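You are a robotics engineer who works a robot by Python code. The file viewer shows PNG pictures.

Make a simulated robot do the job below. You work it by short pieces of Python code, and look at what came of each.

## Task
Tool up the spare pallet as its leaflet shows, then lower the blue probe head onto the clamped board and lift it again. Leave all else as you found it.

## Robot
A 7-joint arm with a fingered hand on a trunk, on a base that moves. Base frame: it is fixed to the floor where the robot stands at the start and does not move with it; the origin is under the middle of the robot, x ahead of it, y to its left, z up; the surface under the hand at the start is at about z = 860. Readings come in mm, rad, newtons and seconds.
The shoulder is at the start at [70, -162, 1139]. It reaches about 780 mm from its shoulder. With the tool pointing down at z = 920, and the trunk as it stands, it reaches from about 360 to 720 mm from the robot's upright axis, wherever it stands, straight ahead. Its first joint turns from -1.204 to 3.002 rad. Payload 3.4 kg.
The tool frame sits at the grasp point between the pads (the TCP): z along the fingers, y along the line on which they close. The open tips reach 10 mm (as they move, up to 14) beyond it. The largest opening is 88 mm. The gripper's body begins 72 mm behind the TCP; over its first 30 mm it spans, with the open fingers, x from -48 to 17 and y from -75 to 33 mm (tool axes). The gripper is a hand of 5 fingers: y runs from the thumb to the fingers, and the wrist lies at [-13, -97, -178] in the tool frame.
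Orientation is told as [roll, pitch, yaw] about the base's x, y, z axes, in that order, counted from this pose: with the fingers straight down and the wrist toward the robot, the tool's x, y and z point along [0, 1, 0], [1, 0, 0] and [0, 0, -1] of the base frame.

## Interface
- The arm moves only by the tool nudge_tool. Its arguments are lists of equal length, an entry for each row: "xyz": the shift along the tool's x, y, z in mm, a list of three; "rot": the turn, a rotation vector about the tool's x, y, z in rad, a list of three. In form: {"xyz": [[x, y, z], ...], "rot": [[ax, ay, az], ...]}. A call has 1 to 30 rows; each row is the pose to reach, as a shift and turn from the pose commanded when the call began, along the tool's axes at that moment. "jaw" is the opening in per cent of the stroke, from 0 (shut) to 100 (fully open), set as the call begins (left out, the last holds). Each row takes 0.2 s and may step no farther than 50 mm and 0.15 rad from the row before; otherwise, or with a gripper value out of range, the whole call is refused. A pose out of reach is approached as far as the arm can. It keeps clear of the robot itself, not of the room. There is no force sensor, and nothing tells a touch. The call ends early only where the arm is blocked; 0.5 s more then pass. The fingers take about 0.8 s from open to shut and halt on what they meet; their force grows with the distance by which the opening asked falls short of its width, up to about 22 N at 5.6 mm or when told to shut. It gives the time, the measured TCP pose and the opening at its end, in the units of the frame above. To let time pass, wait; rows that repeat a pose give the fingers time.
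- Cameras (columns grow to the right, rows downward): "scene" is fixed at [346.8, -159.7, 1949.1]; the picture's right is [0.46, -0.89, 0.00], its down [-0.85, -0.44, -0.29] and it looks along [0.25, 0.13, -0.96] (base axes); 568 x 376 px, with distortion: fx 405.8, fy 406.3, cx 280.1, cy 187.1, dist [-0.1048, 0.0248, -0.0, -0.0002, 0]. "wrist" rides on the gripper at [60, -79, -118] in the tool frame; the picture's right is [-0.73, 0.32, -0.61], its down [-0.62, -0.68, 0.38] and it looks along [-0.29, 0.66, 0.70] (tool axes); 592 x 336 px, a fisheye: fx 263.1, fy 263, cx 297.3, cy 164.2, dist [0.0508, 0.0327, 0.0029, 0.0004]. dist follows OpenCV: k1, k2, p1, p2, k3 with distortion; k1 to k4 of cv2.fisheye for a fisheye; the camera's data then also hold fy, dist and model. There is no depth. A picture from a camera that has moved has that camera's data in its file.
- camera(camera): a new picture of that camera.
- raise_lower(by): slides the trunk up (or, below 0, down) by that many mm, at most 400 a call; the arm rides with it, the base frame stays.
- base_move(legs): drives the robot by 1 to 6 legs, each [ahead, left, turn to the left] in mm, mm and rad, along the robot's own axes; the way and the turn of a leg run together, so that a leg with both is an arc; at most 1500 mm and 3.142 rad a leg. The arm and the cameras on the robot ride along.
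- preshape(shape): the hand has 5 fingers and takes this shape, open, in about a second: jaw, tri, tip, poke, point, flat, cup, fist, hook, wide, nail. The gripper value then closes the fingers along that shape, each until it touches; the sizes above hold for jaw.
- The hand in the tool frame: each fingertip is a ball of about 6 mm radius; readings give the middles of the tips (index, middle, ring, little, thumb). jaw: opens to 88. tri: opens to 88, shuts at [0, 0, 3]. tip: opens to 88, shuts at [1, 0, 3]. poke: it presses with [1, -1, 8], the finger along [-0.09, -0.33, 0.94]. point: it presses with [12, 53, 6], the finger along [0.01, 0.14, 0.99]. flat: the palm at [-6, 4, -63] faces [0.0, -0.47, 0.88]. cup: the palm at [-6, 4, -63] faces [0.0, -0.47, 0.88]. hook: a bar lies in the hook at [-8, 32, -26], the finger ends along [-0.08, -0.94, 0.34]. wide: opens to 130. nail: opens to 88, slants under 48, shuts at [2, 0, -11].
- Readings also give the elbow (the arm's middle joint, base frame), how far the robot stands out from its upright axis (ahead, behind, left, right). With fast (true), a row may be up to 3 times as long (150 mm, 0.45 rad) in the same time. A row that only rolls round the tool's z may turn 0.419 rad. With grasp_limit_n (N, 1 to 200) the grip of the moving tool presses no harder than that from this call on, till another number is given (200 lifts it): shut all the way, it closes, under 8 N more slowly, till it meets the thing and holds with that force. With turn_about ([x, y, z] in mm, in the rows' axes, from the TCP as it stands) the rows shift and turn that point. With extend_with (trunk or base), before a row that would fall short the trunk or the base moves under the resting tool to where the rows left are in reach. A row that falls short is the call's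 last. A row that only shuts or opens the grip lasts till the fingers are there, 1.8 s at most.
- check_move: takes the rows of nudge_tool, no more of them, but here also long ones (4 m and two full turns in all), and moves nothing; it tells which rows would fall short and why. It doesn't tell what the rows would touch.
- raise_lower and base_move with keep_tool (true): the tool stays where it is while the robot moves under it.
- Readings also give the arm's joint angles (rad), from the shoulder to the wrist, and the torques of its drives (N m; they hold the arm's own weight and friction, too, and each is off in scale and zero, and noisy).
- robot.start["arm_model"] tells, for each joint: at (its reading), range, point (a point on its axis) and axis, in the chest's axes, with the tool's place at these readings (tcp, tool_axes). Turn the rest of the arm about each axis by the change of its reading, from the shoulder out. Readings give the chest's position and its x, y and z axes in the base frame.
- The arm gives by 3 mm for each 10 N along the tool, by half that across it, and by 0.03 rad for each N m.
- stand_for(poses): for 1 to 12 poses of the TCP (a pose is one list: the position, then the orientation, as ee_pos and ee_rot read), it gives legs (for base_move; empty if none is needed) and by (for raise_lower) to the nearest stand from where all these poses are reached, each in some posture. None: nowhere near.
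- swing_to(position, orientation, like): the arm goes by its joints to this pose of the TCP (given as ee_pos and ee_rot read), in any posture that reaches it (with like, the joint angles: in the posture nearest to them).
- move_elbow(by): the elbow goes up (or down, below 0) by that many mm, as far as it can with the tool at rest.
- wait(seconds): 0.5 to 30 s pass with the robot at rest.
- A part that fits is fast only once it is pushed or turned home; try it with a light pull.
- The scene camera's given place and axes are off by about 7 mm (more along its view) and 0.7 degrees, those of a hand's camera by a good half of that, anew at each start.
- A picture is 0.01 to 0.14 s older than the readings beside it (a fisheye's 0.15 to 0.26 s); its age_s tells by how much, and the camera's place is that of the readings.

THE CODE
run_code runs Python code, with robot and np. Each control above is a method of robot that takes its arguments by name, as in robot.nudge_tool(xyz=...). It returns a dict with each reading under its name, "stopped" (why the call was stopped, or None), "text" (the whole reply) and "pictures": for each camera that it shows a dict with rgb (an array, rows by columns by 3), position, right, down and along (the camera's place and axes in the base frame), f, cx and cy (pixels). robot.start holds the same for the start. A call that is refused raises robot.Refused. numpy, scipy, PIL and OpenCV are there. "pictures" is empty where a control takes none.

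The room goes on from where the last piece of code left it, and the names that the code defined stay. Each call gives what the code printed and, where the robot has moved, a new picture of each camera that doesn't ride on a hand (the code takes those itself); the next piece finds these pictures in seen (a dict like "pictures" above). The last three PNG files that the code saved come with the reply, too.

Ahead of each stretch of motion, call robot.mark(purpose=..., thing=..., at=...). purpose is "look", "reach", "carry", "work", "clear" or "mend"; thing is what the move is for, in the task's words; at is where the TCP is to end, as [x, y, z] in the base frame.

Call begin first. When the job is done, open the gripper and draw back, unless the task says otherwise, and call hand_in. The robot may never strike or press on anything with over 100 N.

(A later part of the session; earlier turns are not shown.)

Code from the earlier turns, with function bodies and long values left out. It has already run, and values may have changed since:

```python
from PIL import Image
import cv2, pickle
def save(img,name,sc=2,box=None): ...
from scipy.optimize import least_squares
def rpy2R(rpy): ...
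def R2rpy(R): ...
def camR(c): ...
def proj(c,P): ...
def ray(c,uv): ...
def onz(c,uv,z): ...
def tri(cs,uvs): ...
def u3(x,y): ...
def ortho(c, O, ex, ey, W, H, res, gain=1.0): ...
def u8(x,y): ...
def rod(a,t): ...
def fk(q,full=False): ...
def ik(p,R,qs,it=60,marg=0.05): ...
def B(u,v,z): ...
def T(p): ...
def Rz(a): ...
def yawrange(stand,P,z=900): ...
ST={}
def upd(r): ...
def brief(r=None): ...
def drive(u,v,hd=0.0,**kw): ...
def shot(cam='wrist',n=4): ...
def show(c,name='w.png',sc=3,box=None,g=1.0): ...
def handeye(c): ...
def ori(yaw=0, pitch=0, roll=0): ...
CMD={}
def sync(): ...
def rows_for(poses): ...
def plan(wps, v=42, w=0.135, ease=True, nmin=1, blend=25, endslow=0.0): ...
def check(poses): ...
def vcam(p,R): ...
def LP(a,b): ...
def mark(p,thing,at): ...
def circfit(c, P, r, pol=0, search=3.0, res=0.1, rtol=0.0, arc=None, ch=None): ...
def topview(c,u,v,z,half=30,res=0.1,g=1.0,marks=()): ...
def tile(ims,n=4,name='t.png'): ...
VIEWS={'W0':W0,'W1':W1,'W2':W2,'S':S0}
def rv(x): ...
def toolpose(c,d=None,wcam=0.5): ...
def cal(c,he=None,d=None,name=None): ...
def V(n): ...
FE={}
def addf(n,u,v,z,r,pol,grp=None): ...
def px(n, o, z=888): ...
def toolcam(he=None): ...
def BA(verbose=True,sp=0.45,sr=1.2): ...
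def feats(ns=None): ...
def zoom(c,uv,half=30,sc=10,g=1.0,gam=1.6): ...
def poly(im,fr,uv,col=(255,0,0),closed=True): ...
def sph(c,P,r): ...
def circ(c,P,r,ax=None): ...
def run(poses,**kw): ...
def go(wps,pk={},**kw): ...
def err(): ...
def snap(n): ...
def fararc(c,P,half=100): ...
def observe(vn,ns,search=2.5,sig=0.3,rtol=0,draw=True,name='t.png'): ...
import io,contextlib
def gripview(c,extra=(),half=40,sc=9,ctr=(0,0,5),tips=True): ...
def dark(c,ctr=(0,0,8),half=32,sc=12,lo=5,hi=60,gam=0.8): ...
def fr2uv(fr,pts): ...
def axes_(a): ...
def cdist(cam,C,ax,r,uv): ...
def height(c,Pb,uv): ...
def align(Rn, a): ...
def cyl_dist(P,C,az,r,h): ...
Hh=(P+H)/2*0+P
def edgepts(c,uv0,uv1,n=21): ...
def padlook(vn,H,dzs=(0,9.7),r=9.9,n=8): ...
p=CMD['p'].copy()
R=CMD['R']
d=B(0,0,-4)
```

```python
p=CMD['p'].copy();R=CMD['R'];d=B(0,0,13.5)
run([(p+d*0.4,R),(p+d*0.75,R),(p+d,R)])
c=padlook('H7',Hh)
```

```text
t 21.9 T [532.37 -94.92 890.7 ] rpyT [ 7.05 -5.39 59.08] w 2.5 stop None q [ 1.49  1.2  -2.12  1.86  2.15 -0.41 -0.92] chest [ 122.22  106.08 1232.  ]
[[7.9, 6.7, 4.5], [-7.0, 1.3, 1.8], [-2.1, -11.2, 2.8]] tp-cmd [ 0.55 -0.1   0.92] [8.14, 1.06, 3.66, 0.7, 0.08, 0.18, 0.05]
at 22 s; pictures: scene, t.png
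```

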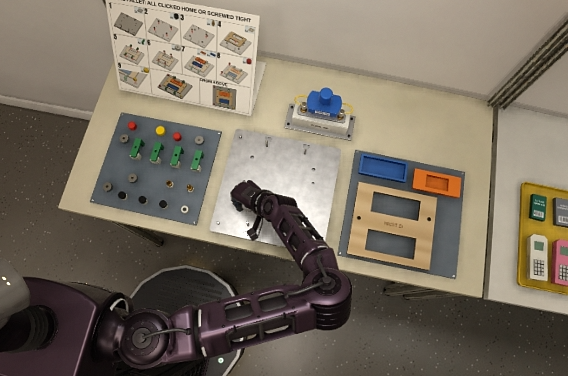

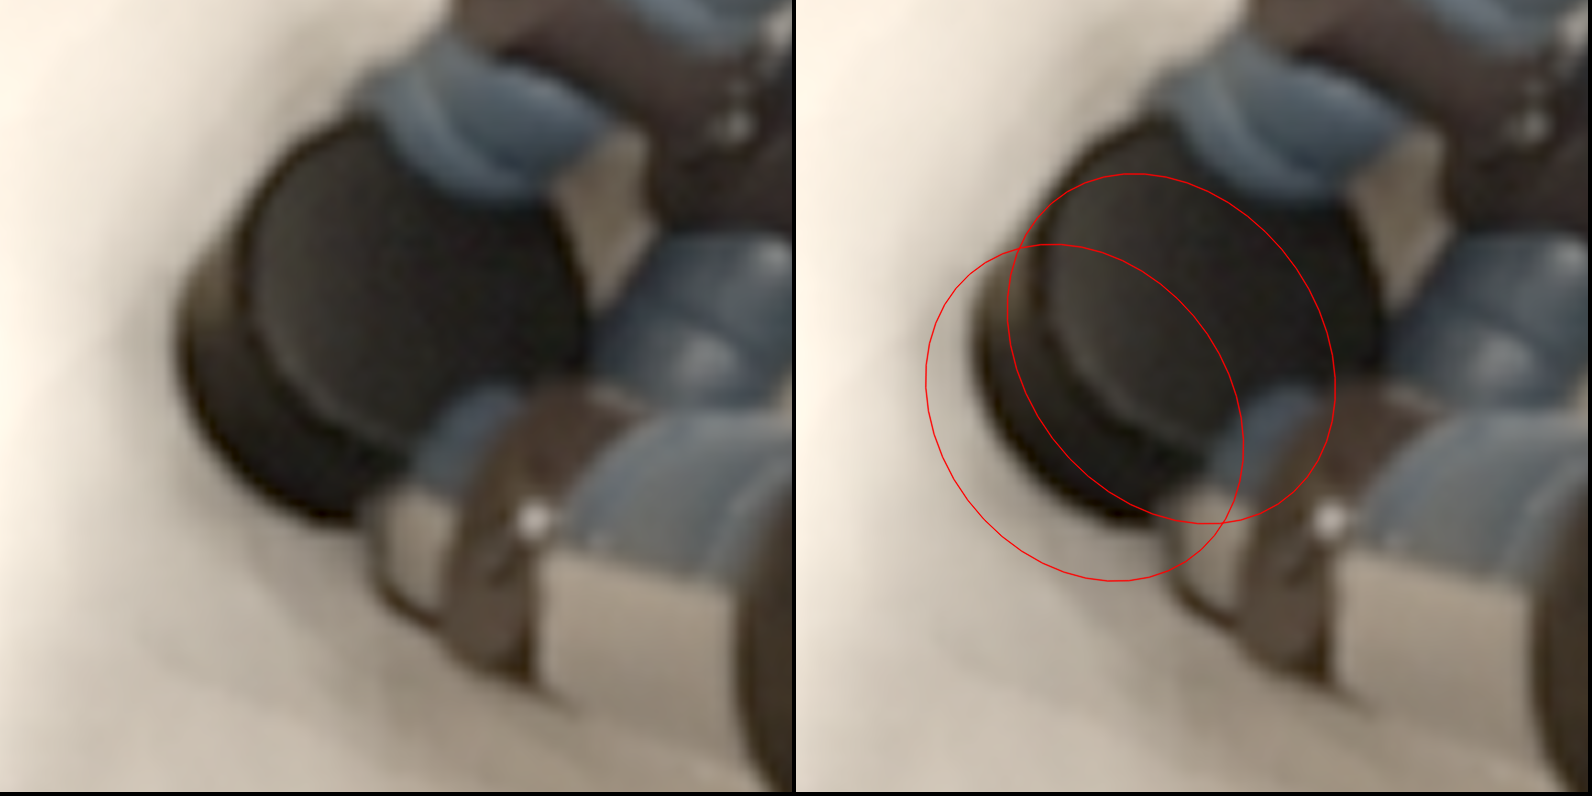

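```python
mark('work','black pad 1',Hh+[0,0,18])
p=CMD['p'].copy();R=CMD['R']
run([(p+B(-0.5,0,-2.5),R),(p+B(-1,0,-4),R)])
p=CMD['p'].copy();R1=ori(60)
tg=Hh-R1@np.array([0,1.4,0])+[0,0,28]
run([(p,R),(p+[0,0,1],R)]+plan([(p+[0,0,8],R),(tg,R1)],v=8,w=0.06,ease=False),jaw=35)
c=padlook('H8',Hh);show(c)
```

```text
t 25.1 T [525.72 -96.56 903.8 ] rpyT [ 0.23  0.11 59.94] w 31.1 stop None q [ 1.72  1.2  -2.31  2.02  1.63 -0.39 -0.41] chest [ 122.78  107.79 1225.6 ]
[[7.3, 21.7, 4.6], [-7.5, 22.0, 3.7], [-0.1, -22.4, 1.6]] tp-cmd [ 0.07 -1.32  0.7 ] [8.14, -1.91, 3.61, 0.43, 0.02, 0.37, 0.03]
at 25 s; pictures: scene, t.png, w.png
```

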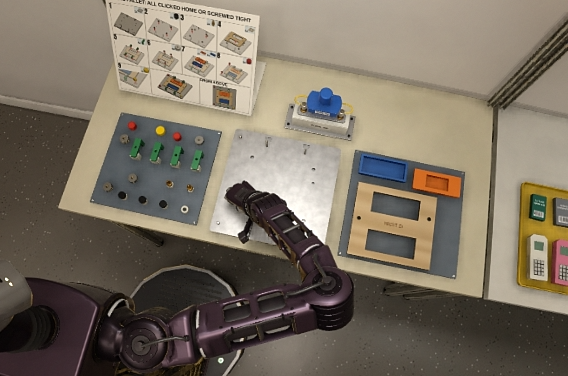

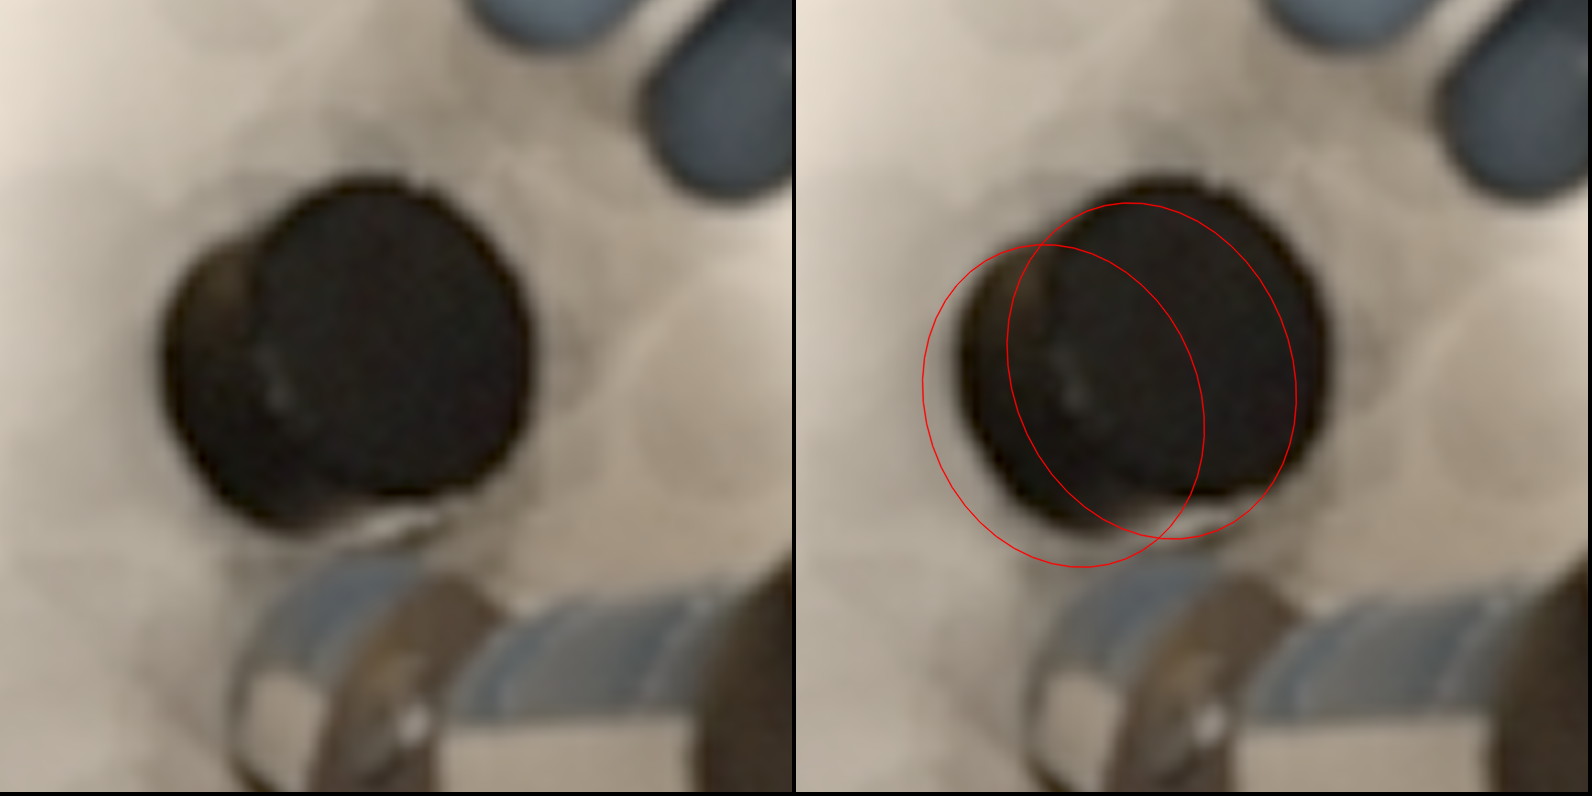

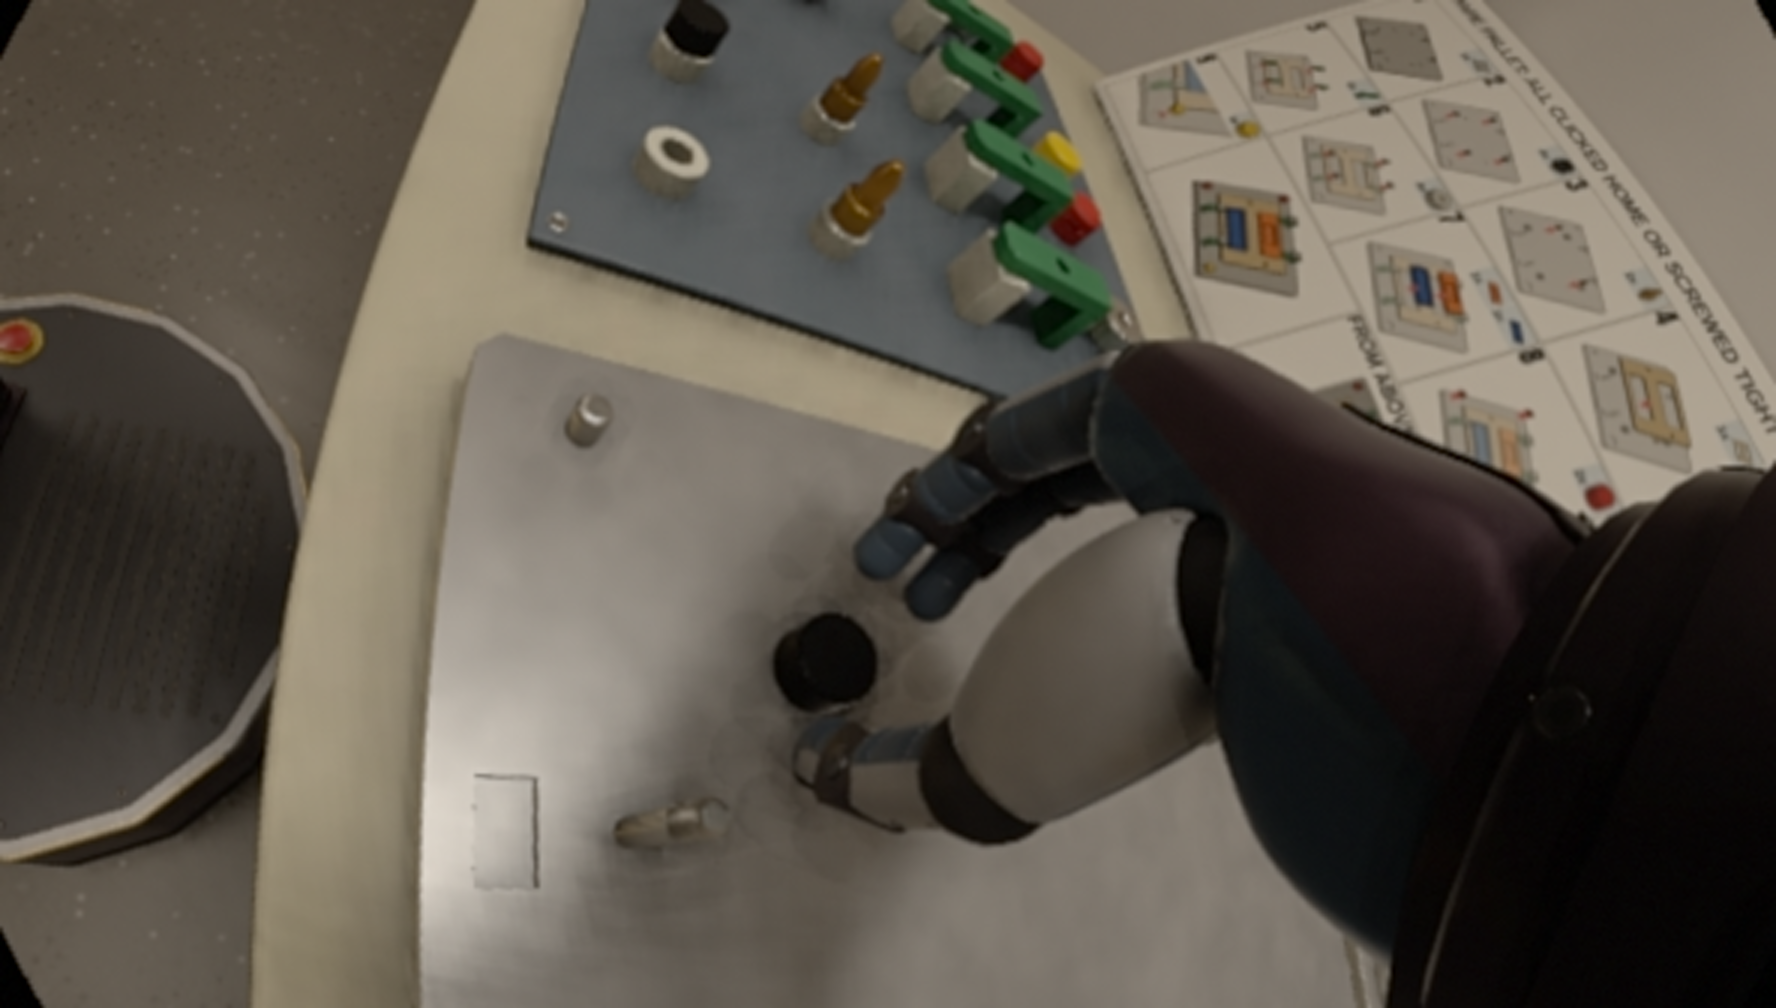

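```python
def padheight(c,H,r=9.9,zs=np.arange(8,17,0.25)):
    P0=H+[0,0,12];P,_,s=circfit(c,P0,r,1,4,arc=fararc(c,P0,95))
    d=P-c['position'];d/=np.linalg.norm(d)
    t=(H-c['position'])[:2]@d[:2]/(d[:2]@d[:2]);Q=c['position']+t*d
    return round(Q[2]-H[2],2),T(Q-H)[:2],round(s,2)
print(padheight(c,Hh))
p=CMD['p']+B(0.3,1.0,0);R=CMD['R']
def pz(p,z): q=np.array(p,float);q[2]=z;return q
run([(p,R),(p,R),(pz(p,901),R),(pz(p,896),R),(pz(p,892),R),(pz(p,888.5),R),(pz(p,886),R)],jaw=0,grasp_limit_n=8)
c=padlook('H9',Hh)
```

```text
(np.float64(14.02), array([-0.32,  0.76]), np.float32(1.72))
t 27.0 T [525.82 -91.93 896.9 ] rpyT [ 0.   -0.29 59.89] w 0.3 stop None q [ 1.68  1.18 -2.31  2.    1.62 -0.36 -0.41] chest [ 120.4  107.4 1227.7]
[[7.7, 3.7, 3.6], [-7.2, 0.9, 1.5], [0.6, -9.6, 1.5]] tp-cmd [ 0.16  1.75 10.62] [0.72, -1.0, -2.17, -1.35, -0.62, -1.21, -0.35]
at 27 s; pictures: scene, t.png
```

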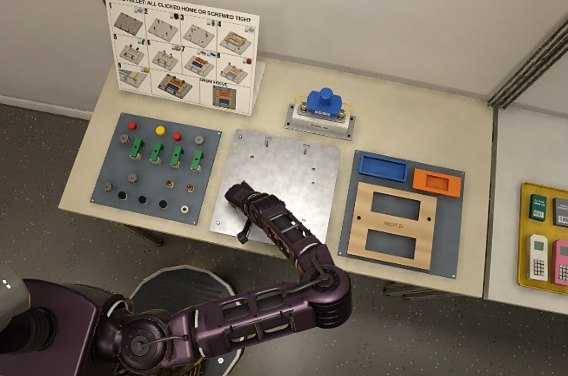

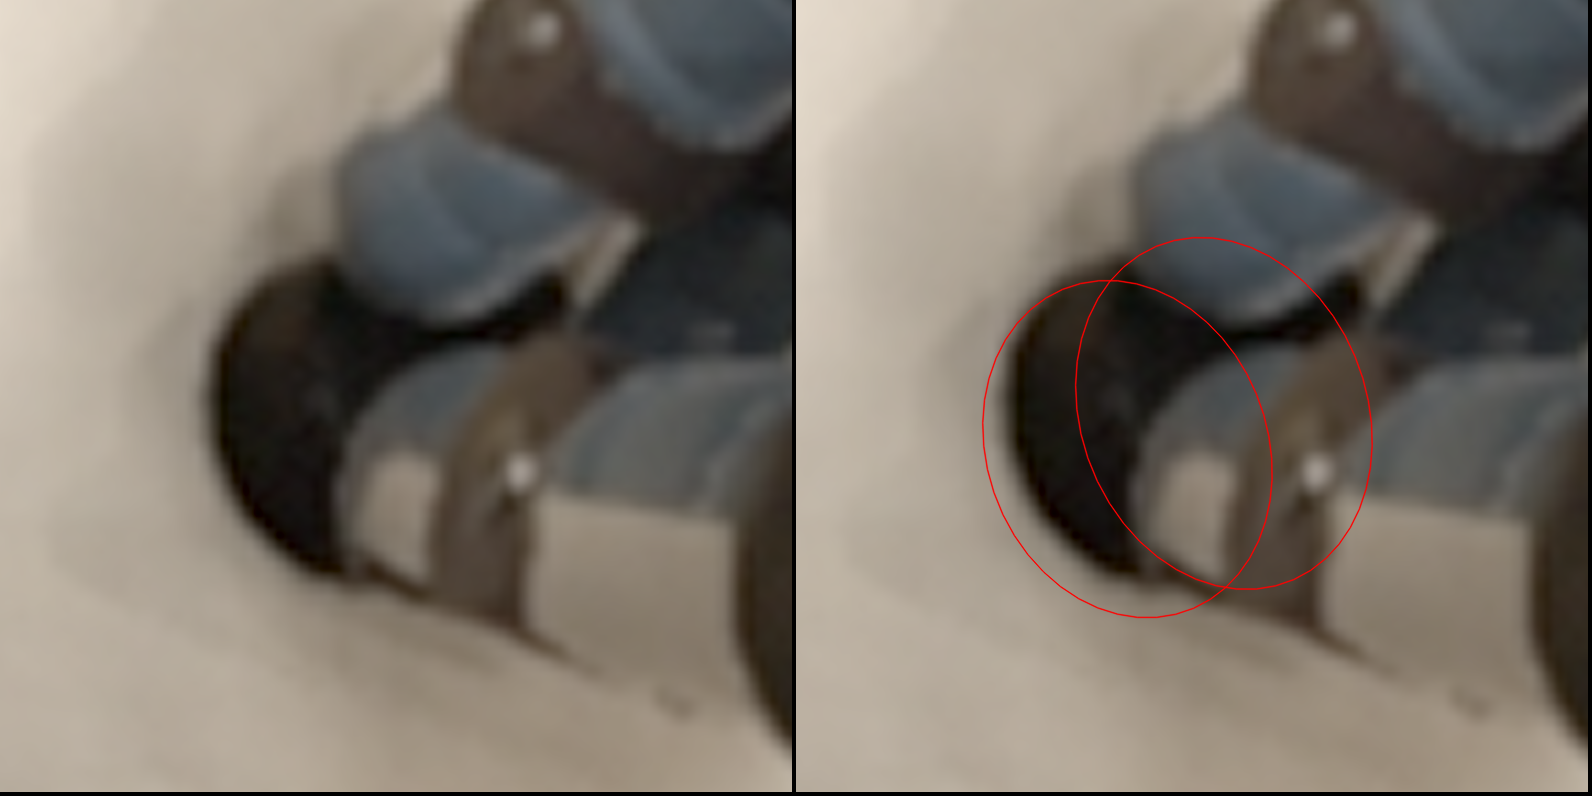

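```python
c=V('H8');c1=V('H1')
P,e=tri([V('H8'),V('H1'),V('W0'),V('W2')],[u3(594,410),u3(563,437),u3(400,613),u3(910,971)]);print(T(P),e)
addf('pegN',*T(P),3.8,0)
addf('sl4',*T(FE['b4']['P'])[:2],876.2,10.1,-1)
P,e=tri([V('H8'),V('H1'),V('W0')],[u3(716,813),u3(708,807),u3(603,648)]);print(T(P),e)
addf('sNL',*T(P),2.9,0)
ims=[]
with contextlib.redirect_stdout(io.StringIO()):
    for k in ['H1','H4','H6','H8','H9']: ims+=observe(k,['pegN','sl4','sNL','s3','g4'],search=1.5,sig=0.3)
tile([cv2.resize(i,(200,200)) for i in ims],5)
```

```text
[473.33 -46.41 883.19] [1.0942862438207788, 0.31396957716815976, 0.6653102915353488, 0.3802162749110117]
[ 485.08 -126.69  913.38] [2.6663259130380337, 1.700817868882147, 0.6248117149256531]
at 27 s; pictures: t.png
```

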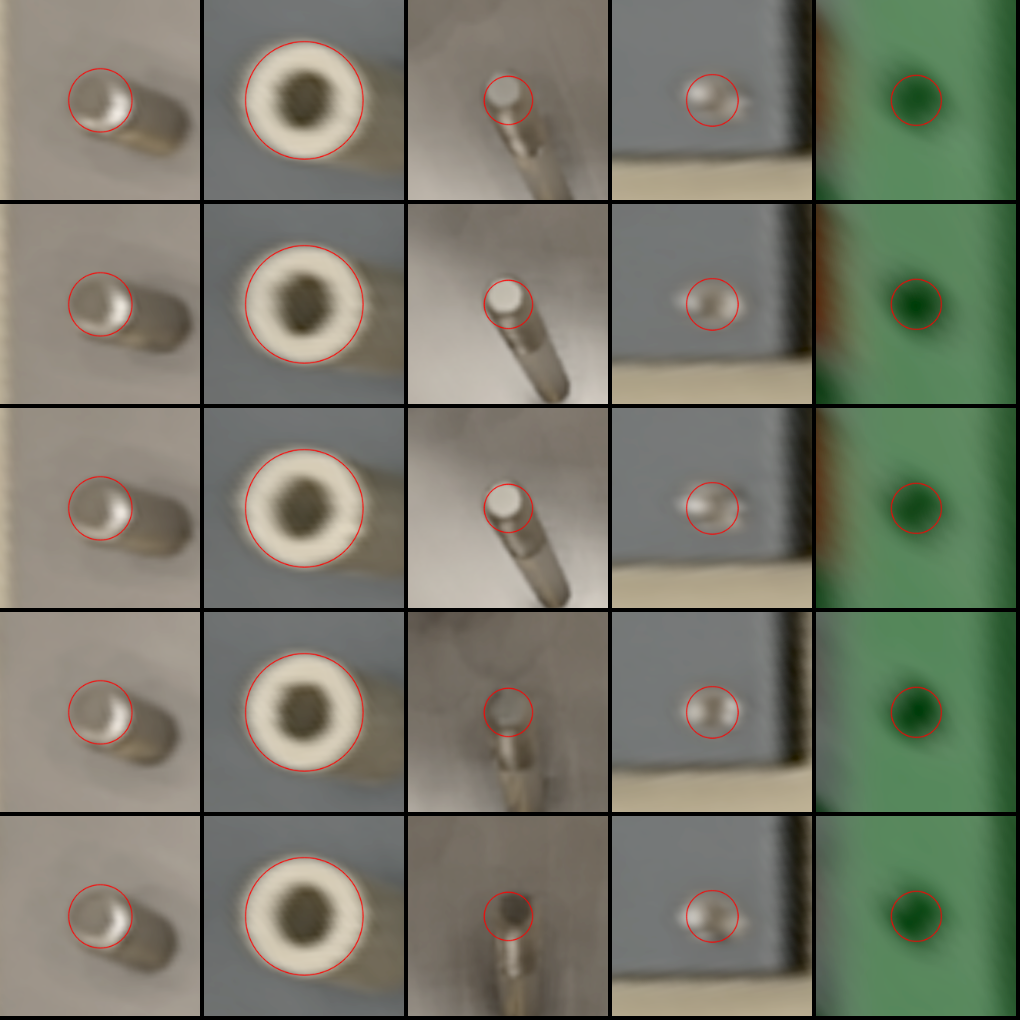

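```python
FE['sNL']['r']=2.2;FE['sNL']['obs']={}
FE['pegN']['obs']['W0']=(u3(400,613),0.6);FE['pegN']['obs']['W2']=(u3(910,971),0.6);FE['sNL']['obs']['W0']=(u3(603,648),0.7)
FE['hNL']['obs']['H1']=(proj(V('H1'),Hh)[0],0.4)
with contextlib.redirect_stdout(io.StringIO()):
    ims=[]
    for k in ['H1','H4','H6','H9']: ims+=observe(k,['sNL'],search=2,sig=0.4)
    observe('G2',['sl4','s3','b3','b2'],sig=0.25)
    observe('H8',['b3']);
BA(2);feats(['hNL','pegN','sNL','sl4','b4','hFL'])
H=FE['hNL']['P']
def rimheight(c,H,r=9.9,z0=2.5,half=55,da=0):
    P0=H+[0,0,z0];a0=fararc(c,P0,0)[0]+180+da;P,_,s=circfit(c,P0,r,1,3.5,arc=(a0-half,a0+half))
    d=P-c['position'];d/=np.linalg.norm(d)
    t=(H-c['position'])[:2]@d[:2]/(d[:2]@d[:2]);Q=c['position']+t*d
    return round(float(Q[2]-H[2]),2),T(Q-H)[:2],round(float(s),2)
for k in ['H4','H6','H8','H9']: print(k,rimheight(V(k),H,da=-20),T(V(k)['tp']))
print(padheight(V('H8'),H),'tray pad rim',rimheight(V('W3'),pz(FE['b4']['P'],FE['sl4']['P'][2]),z0=0),rimheight(V('G1'),pz(FE['b4']['P'],FE['sl4']['P'][2]),z0=0,da=-20))
```

```text
he [ 1.3   2.72  1.6  -3.39 -4.51 -0.77] sd [0.48 0.48 0.53 1.43 1.48 2.  ] S [ -2.63 -10.08   0.19  -3.13  -5.65   8.07]
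{'W0': 0.23, 'W1': 0.14, 'W2': 0.18, 'W3': 0.1, 'G2': 0.1, 'H1': 0.14, 'H4': 0.15, 'H6': 0.13, 'H8': 0.75, 'H9': 0.15, 'S': 0.17, 'tips': 0.45}
W0 [-0.27  0.13 -0.11  0.19  0.7   0.9 ]
W1 [-0.31 -0.83  0.37 -0.78  0.15  1.45]
W2 [ 0.37  0.56 -0.7  -0.64  0.35  0.58]
W3 [-0.13  0.54  0.62  1.68  0.24 -1.74]
G2 [-0.36 -0.46 -0.46 -0.13  0.07 -0.19]
H1 [-0.13  0.32  0.26  0.18 -0.64  0.72]
H4 [ 0.37 -0.23 -0.19 -0.53  0.07  0.15]
H6 [ 0.52  0.27 -0.05  0.06 -0.64 -0.29]
H8 [ 0.26  0.08  1.09  2.08  1.49 -2.7 ]
H9 [-0.23 -0.48 -0.58 -0.81 -0.16  0.02]
tips [[0.6666338947039208, -0.6092615190931099], [-0.7094269212333302, -0.18067639626536902], [0.05063999241770034, 0.5818232398179077], [-0.488919035191941, -0.22593746087756017], [0.11506014293382805, -0.08398845718787129]]
hNL [526.25 -93.39 875.48] r 4 sd [0.51 0.45 0.7 ]
pegN [473.58 -45.74 883.67] r 3.8 sd [0.4  0.53 0.67]
sNL [ 485.55 -126.73  911.86] r 2.2 sd [0.67 0.53 1.33]
sl4 [489.11  53.13 875.88] r 10.1 sd [0.4  0.46 0.55]
b4 [489.41  53.35 886.6 ] r 9.9 sd [0.4  0.39 0.55]
hFL [677.21 -90.41 875.48] r 4 sd [0.86 0.64 0.72]
H4 (1.1, array([ 0.19, -0.28]), 2.13) [533.02 -95.68 887.13]
H6 (1.2, array([ 0.14, -0.2 ]), 2.15) [532.91 -96.32 886.04]
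H8 (4.65, array([ 0.04, -0.09]), 1.92) [525.78 -96.53 905.29]
H9 (1.28, array([-0.06,  0.14]), 1.88) [525.55 -92.87 896.04]
(np.float64(15.04), array([-0.08,  0.19]), np.float32(1.73)) tray pad rim (1.21, array([ 0.12, -0.32]), 2.09) (0.02, array([-0.02,  0.06]), 1.98)
at 27 s; pictures: none, as the robot has not moved
```

```python
FE['b3']['obs'].pop('H8')
p=CMD['p'].copy();R=CMD['R']
run([(pz(p,893),R),(pz(p,899),R),(pz(p,901),R)])
p=pz(FE['hNL']['P'],901)
run([(p,R),(p,R),(pz(p,898),R)],jaw=38)
c=padlook('H10',H)
with contextlib.redirect_stdout(io.StringIO()):
    observe('H10',['pegN','sl4','s3','g4'],search=1.5,sig=0.3,draw=False)
BA();H=FE['hNL']['P']
for k in ['H4','H6','H8','H9','H10']: print(k,rimheight(V(k),H,da=-20),T(V(k)['tp']))
print(padheight(V('H8'),H),padheight(V('H10'),H))
```

```text
t 29.9 T [525.92 -93.5  899.1 ] rpyT [-0.17  0.06 59.83] w 32.7 stop None q [ 1.61  1.22 -2.18  2.02  1.55 -0.43 -0.37] chest [ 122.74  106.46 1225.2 ]
[[6.4, 22.6, 2.9], [-7.3, 22.4, 3.0], [-0.7, -23.5, 3.0]] tp-cmd [-0.42 -0.36  1.06] [7.49, -0.44, 3.98, 0.1, 0.15, 0.51, -0.05]
he [ 1.39  2.73  1.53 -3.12 -4.73 -0.46] sd [0.48 0.48 0.53 1.44 1.48 1.98] S [ -2.6  -10.03   0.29  -3.17  -5.46   7.76]
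{'W0': 0.22, 'W1': 0.14, 'W2': 0.18, 'W3': 0.1, 'G2': 0.09, 'H1': 0.14, 'H4': 0.13, 'H6': 0.13, 'H8': 0.63, 'H9': 0.13, 'H10': 0.11, 'S': 0.16, 'tips': 0.45}
H4 (1.13, array([ 0.17, -0.26]), 2.13) [532.91 -95.7  887.09]
H6 (1.15, array([ 0.17, -0.25]), 2.15) [532.81 -96.35 886.  ]
H8 (4.58, array([ 0.02, -0.05]), 1.92) [525.65 -96.55 905.28]
H9 (1.09, array([-0.04,  0.11]), 1.88) [525.46 -92.89 895.99]
H10 (1.99, array([ 0.05, -0.12]), 1.98) [526.42 -93.66 899.25]
(np.float64(15.0), array([-0.09,  0.2 ]), np.float32(1.73)) (np.float64(11.69), array([-0.03,  0.07]), np.float32(1.63))
at 30 s; pictures: scene, t.png
```

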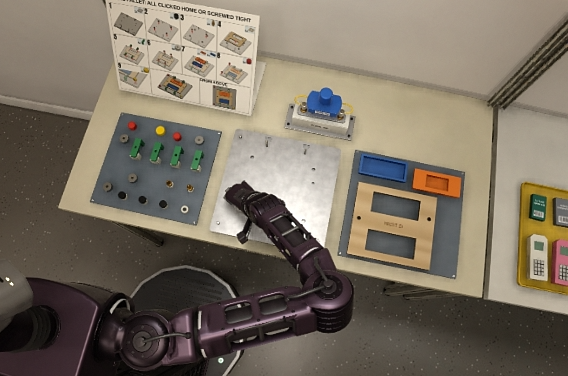

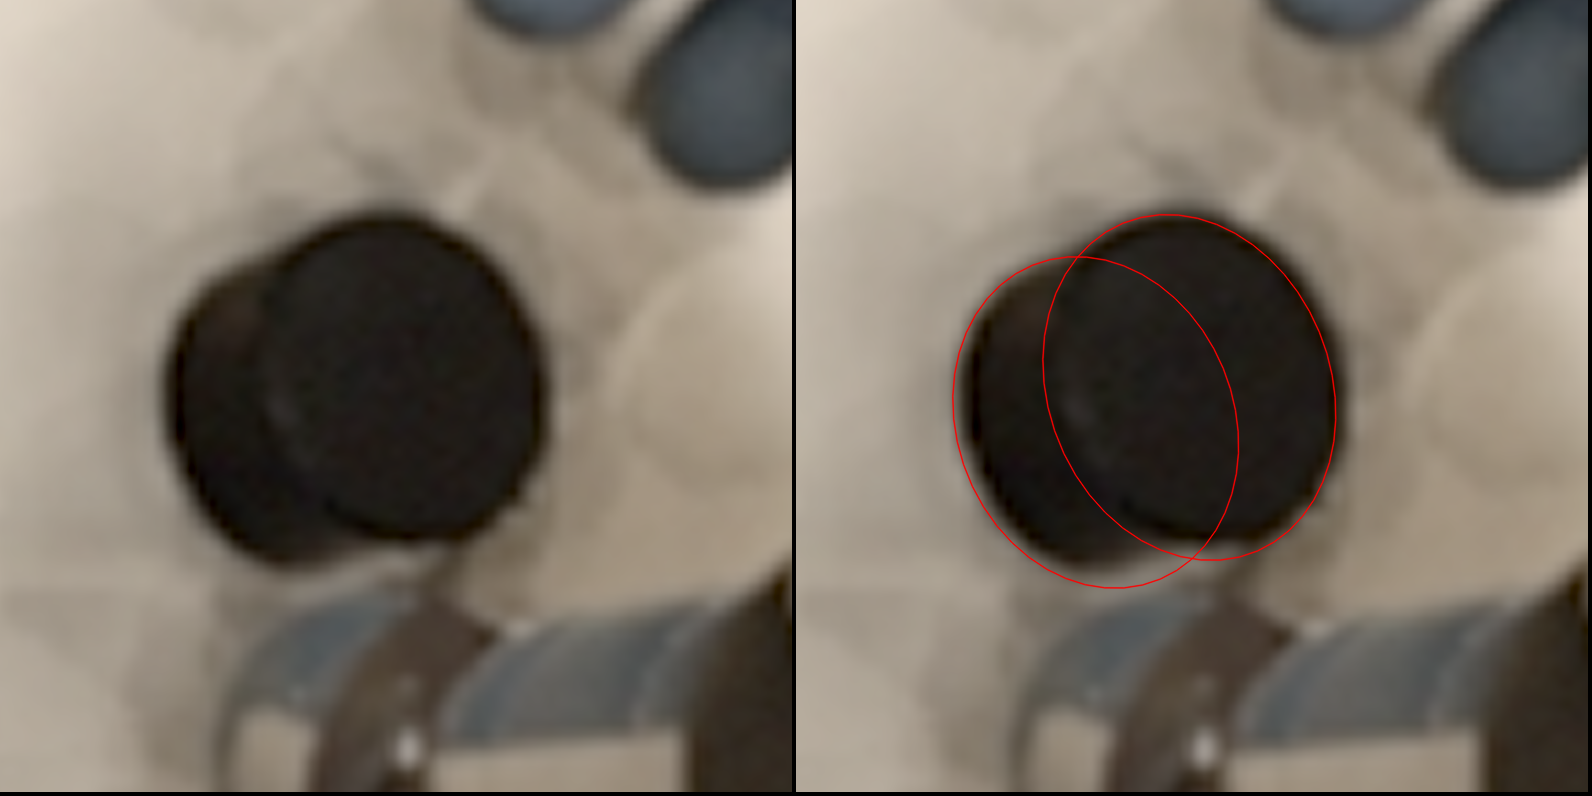

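```python
for n in FE:
    if 'H8' in FE[n]['obs']: print(n,proj(V('H8'),FE[n]['P'])[0]-FE[n]['obs']['H8'][0])
p=CMD['p']+B(0.3,0.3,0);R=CMD['R']
run([(pz(p,892),R),(pz(p,887),R),(pz(p,885.3),R)])
run([(CMD['p'],R)],jaw=0,grasp_limit_n=3)
c=padlook('H11',H);im1=np.array(Image.open('t.png'))
run([(pz(p,887),R),(pz(p,889),R)])
c=padlook('H12',H);im2=np.array(Image.open('t.png'))
with contextlib.redirect_stdout(io.StringIO()):
    for k in('H11','H12'): observe(k,['pegN','sl4','s3','g4'],search=1.5,sig=0.3,draw=False)
BA()
for k in ['H10','H11','H12']: print(k,rimheight(V(k),H,da=-20),T(V(k)['tp']))
tile([im1[:,796:],im2[:,796:]],2)
```

```text
g4 [-0.13  0.37]
s3 [ 0.56 -0.81]
pegN [-0.57  0.82]
sl4 [ 0.5  -0.91]
t 31.4 T [525.19 -93.52 887.2 ] rpyT [-0.29  0.17 59.83] w 18.0 stop None q [ 1.57  1.2  -2.18  1.99  1.54 -0.4  -0.37] chest [ 121.14  106.68 1225.2 ]
[[6.8, 14.6, 4.3], [-7.0, 15.7, 4.2], [0.6, -18.9, 2.9]] tp-cmd [-1.12 -0.3   1.82] [7.36, -0.1, 2.92, 0.72, -0.02, 0.39, 0.0]
t 32.3 T [527.65 -94.38 888.3 ] rpyT [-0.17  0.17 59.83] w 10.6 stop None q [ 1.58  1.2  -2.18  2.    1.54 -0.4  -0.37] chest [ 122.16  107.03 1224.6 ]
[[8.4, 11.9, 3.4], [-6.3, 13.6, 3.9], [-1.4, -14.6, 3.7]] tp-cmd [ 0.24 -1.41  0.2 ] [8.5, -0.04, 4.18, 0.88, 0.15, 0.62, -0.04]
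he [ 1.34  2.78  1.58 -3.07 -4.65 -0.7 ] sd [0.47 0.47 0.53 1.43 1.46 1.95] S [-2.51 -9.86  0.01 -3.23 -5.48  7.94]
{'W0': 0.22, 'W1': 0.14, 'W2': 0.18, 'W3': 0.1, 'G2': 0.09, 'H1': 0.14, 'H4': 0.13, 'H6': 0.13, 'H8': 0.64, 'H9': 0.12, 'H10': 0.1, 'H11': 0.06, 'H12': 0.14, 'S': 0.16, 'tips': 0.44}
H10 (2.13, array([ 0.04, -0.1 ]), 1.98) [526.45 -93.64 899.35]
H11 (2.24, array([ 0.02, -0.06]), 1.81) [526.03 -93.94 887.03]
H12 (3.63, array([-0.02,  0.04]), 1.54) [525.68 -93.97 888.65]
at 32 s; pictures: scene, t.png
```

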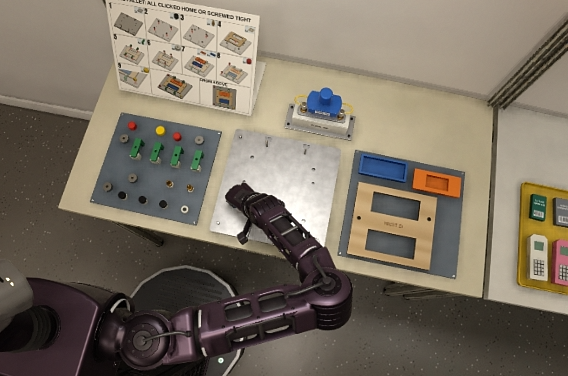

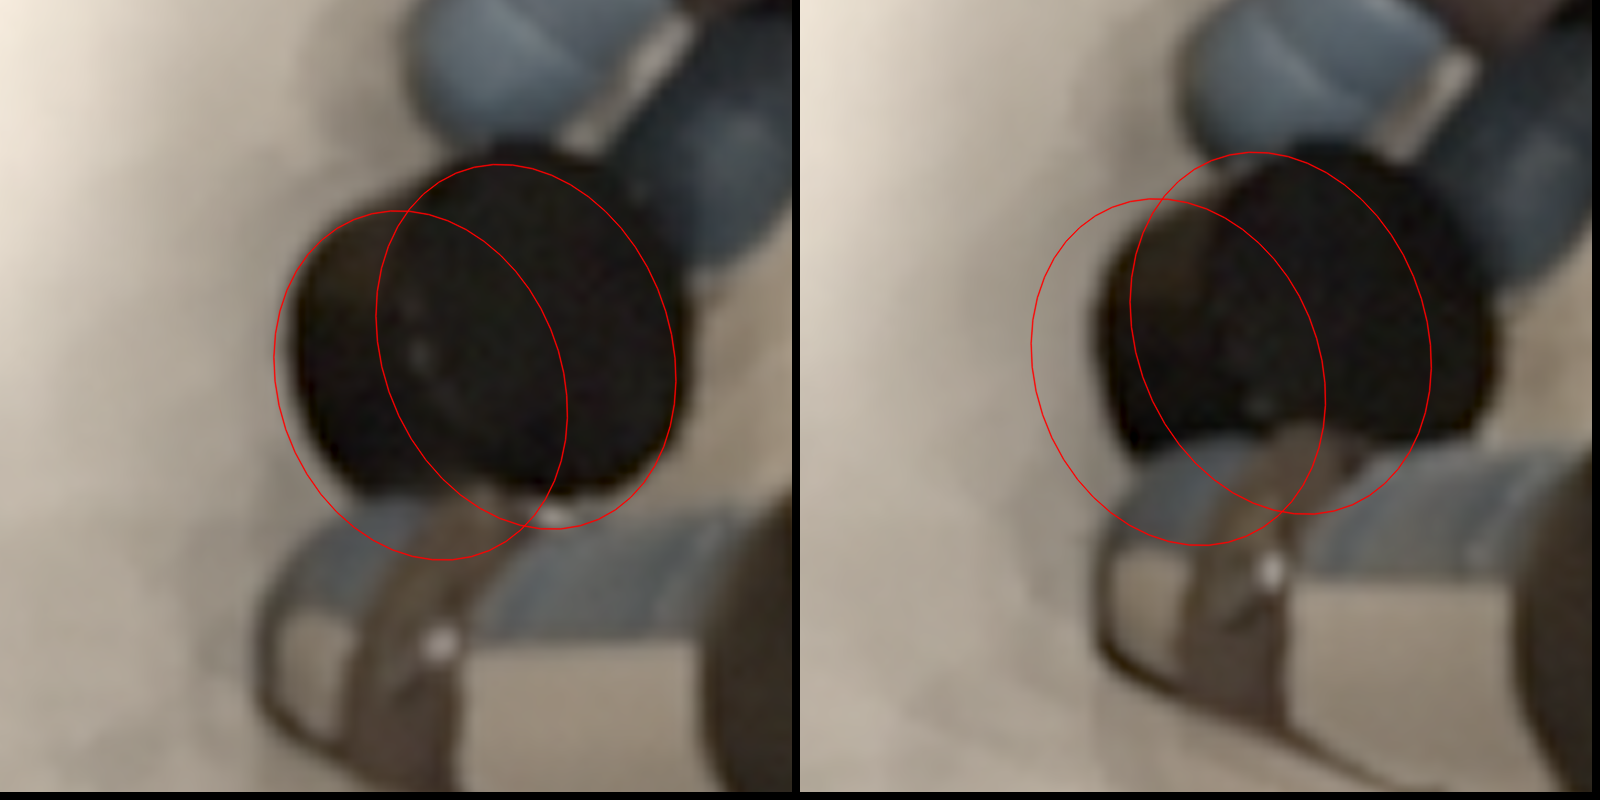

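```python
p=CMD['p'].copy();R=CMD['R']
run([(p+[0,0,2],R),(p+[0,0,4],R)])
c=padlook('H13',H)
with contextlib.redirect_stdout(io.StringIO()):
    for k in('H13',): observe(k,['pegN','sl4','s3','g4'],search=2,sig=0.3,draw=False)
for n in FE: FE[n]['obs'].pop('H8',None)
BA()
for k in ['H12','H13']: print(k,rimheight(V(k),H,da=-20,z0=4.5),T(V(k)['tp']))
for k in ['W0','W1','W2','W3','G2','H1','H4','H6','H9','H10','H11','H12','H13']:
    cc=VIEWS[k];tp=V(k)['tp'];print(k,'ee-BA',np.array(cc['ee_pos'])-tp,'cam-BA',toolpose(cc,wcam=1)[0]-tp)
```

```text
t 33.2 T [525.24 -93.74 893.  ] rpyT [-0.29  0.06 59.83] w 11.4 stop None q [ 1.58  1.21 -2.17  2.01  1.54 -0.41 -0.37] chest [ 122.09  107.15 1224.7 ]
[[8.4, 11.9, 3.4], [-6.3, 13.6, 3.9], [0.1, -13.4, 3.2]] tp-cmd [-0.46 -0.83  0.2 ] [8.75, -0.92, 4.29, 0.91, 0.03, 0.49, 0.0]
he [ 1.34  2.84  1.61 -2.9  -4.8  -0.83] sd [0.47 0.47 0.53 1.43 1.46 1.94] S [-2.34 -9.57 -0.2  -3.4  -5.38  7.99]
{'W0': 0.21, 'W1': 0.14, 'W2': 0.19, 'W3': 0.1, 'G2': 0.11, 'H1': 0.13, 'H4': 0.14, 'H6': 0.12, 'H9': 0.09, 'H10': 0.08, 'H11': 0.1, 'H12': 0.13, 'H13': 0.11, 'S': 0.16, 'tips': 0.44}
H12 (4.03, array([-0.01,  0.04]), 1.52) [525.66 -93.99 888.78]
H13 (8.43, array([ 0.02, -0.05]), 1.48) [526.25 -93.87 893.05]
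W0 ee-BA [-0.11 -0.37 -0.04] cam-BA [0.58 0.01 0.14]
W1 ee-BA [ 0.67  0.95 -0.76] cam-BA [-0.08  0.75  0.1 ]
W2 ee-BA [-0.    0.14  0.49] cam-BA [-0.73 -1.2   0.69]
W3 ee-BA [ 0.85 -1.04 -0.67] cam-BA [-0.6   0.01 -0.84]
G2 ee-BA [-0.04  0.34 -0.12] cam-BA [0.77 0.55 0.83]
H1 ee-BA [ 0.88  0.26 -0.4 ] cam-BA [-0.48 -0.85 -0.45]
H4 ee-BA [-0.13  0.49 -0.09] cam-BA [-0.43  0.02  0.14]
H6 ee-BA [ 0.01  0.04 -0.7 ] cam-BA [-0.87 -0.52  0.47]
H9 ee-BA [0.09 1.04 0.68] cam-BA [0.51 0.03 0.12]
H10 ee-BA [-0.54  0.03 -0.37] cam-BA [-0.57 -0.49 -0.45]
H11 ee-BA [-0.92  0.21  0.04] cam-BA [-0.51  0.58 -0.11]
H12 ee-BA [ 2.02  0.14 -0.48] cam-BA [ 0.42 -0.53  1.32]
H13 ee-BA [-1.02 -0.14 -0.05] cam-BA [ 0.72 -0.05  0.35]
at 33 s; pictures: scene, t.png
```

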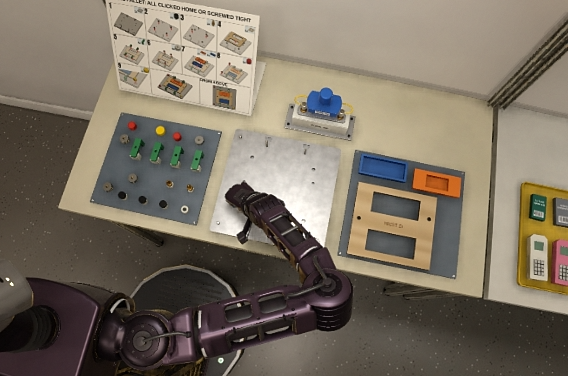

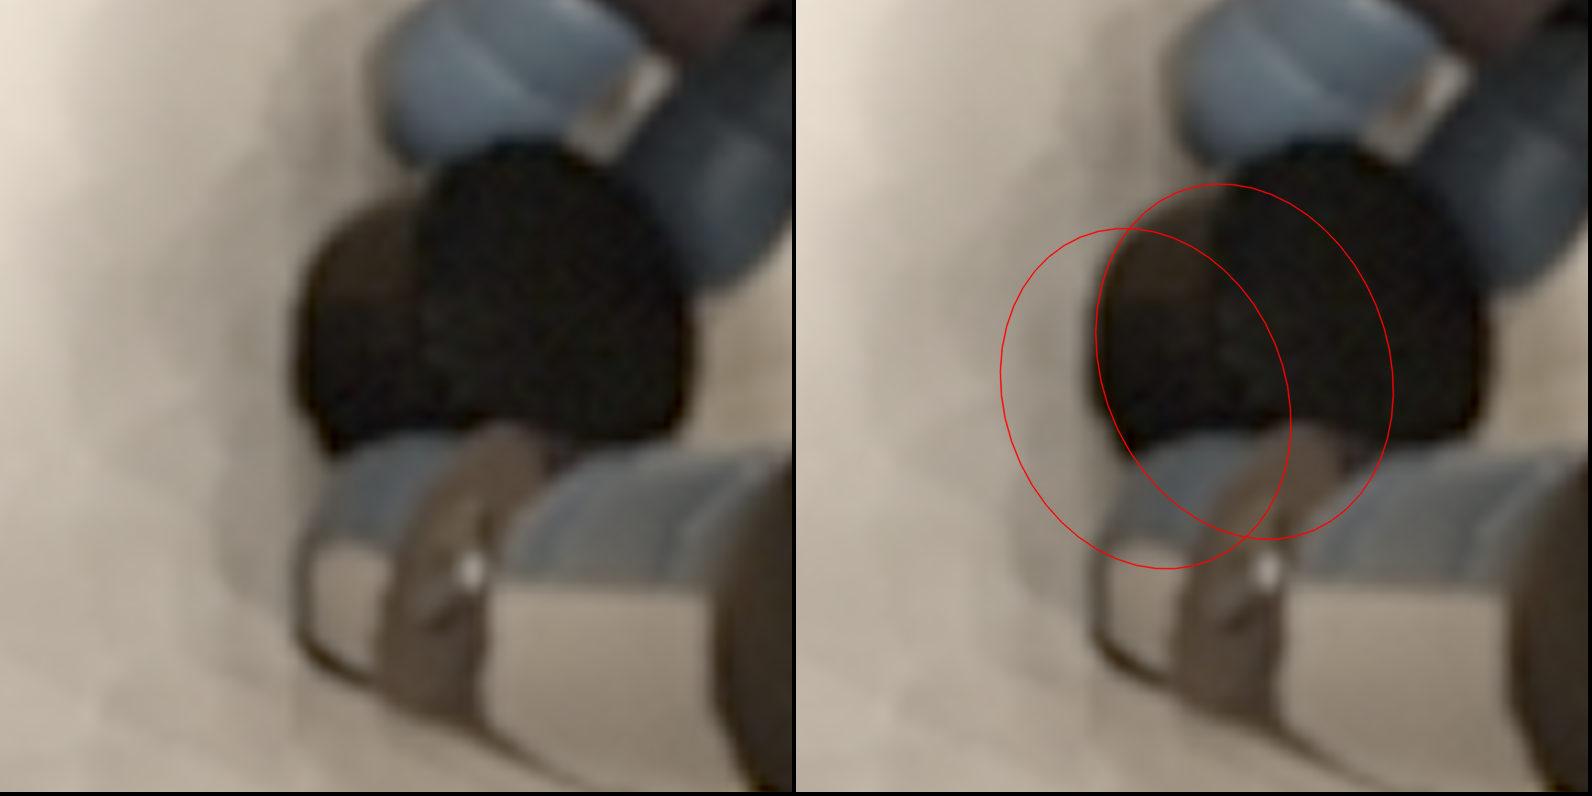

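```python
def force(q,dtau):
    p,Rt,pts,axs=fk(np.array(q),True);J=np.cross(axs,p-pts)/1000
    w=np.array([1,1,1,1,3,3,5.])
    F=np.linalg.lstsq(J*w[:,None],-np.array(dtau)*w,rcond=None)[0];return F
print('H9',force(VIEWS['H9']['joint angles'],np.array([0.72,-1.0,-2.17,-1.35,-0.62,-1.21,-0.35])-np.array([7.49,-0.44,3.98,0.1,0.15,0.51,-0.05])))
print('H6',force(VIEWS['H6']['joint angles'],np.array([1.41,-0.79,-1.33,-0.21,-0.63,-0.19,-0.24])-np.array([7.66,0.46,3.73,-0.07,0.09,0.15,-0.04])))
tile([zoom(V('W1'),(262,45),32,12,1.3)[0],zoom(V('W1'),(340,50),32,12,1.3)[0],zoom(V('W3'),(530,125),32,12,1.3)[0],zoom(V('W3'),(488,138),32,12,1.3)[0]],2)
c=V('H8')
with contextlib.redirect_stdout(io.StringIO()): ims=observe('H8',['pegN','sl4','s3','g4'],search=3,sig=0.3)
ns=['pegN','sl4','s3','g4'];P=np.array([FE[n]['P'] for n in ns]);ob=np.array([FE[n]['obs']['H8'][0] for n in ns])
r=least_squares(lambda d:np.r_[(proj(cal(VIEWS['H8'],d=d),P)-ob).ravel()/0.2,d[3:]/1.2,d[:3]/5],np.zeros(6));print(r.x,r.fun[:8]*0.2)
cc=cal(VIEWS['H8'],d=r.x);print(rimheight(cc,H,da=-20),padheight(cc,H))
for n in ns: FE[n]['obs'].pop('H8')
```

```text
H9 [-1.57 -0.68 22.75]
H6 [-1.3  -4.09 19.27]
[ 0.1  -0.95  2.37  1.6   3.43 -1.42] [-0.47  0.71  0.46 -0.57  0.65 -0.6  -0.72  0.32]
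(4.82, array([ 0.29, -0.69]), 1.93) (np.float64(15.57), array([ 0.17, -0.41]), np.float32(1.73))
at 33 s; pictures: t.png
```

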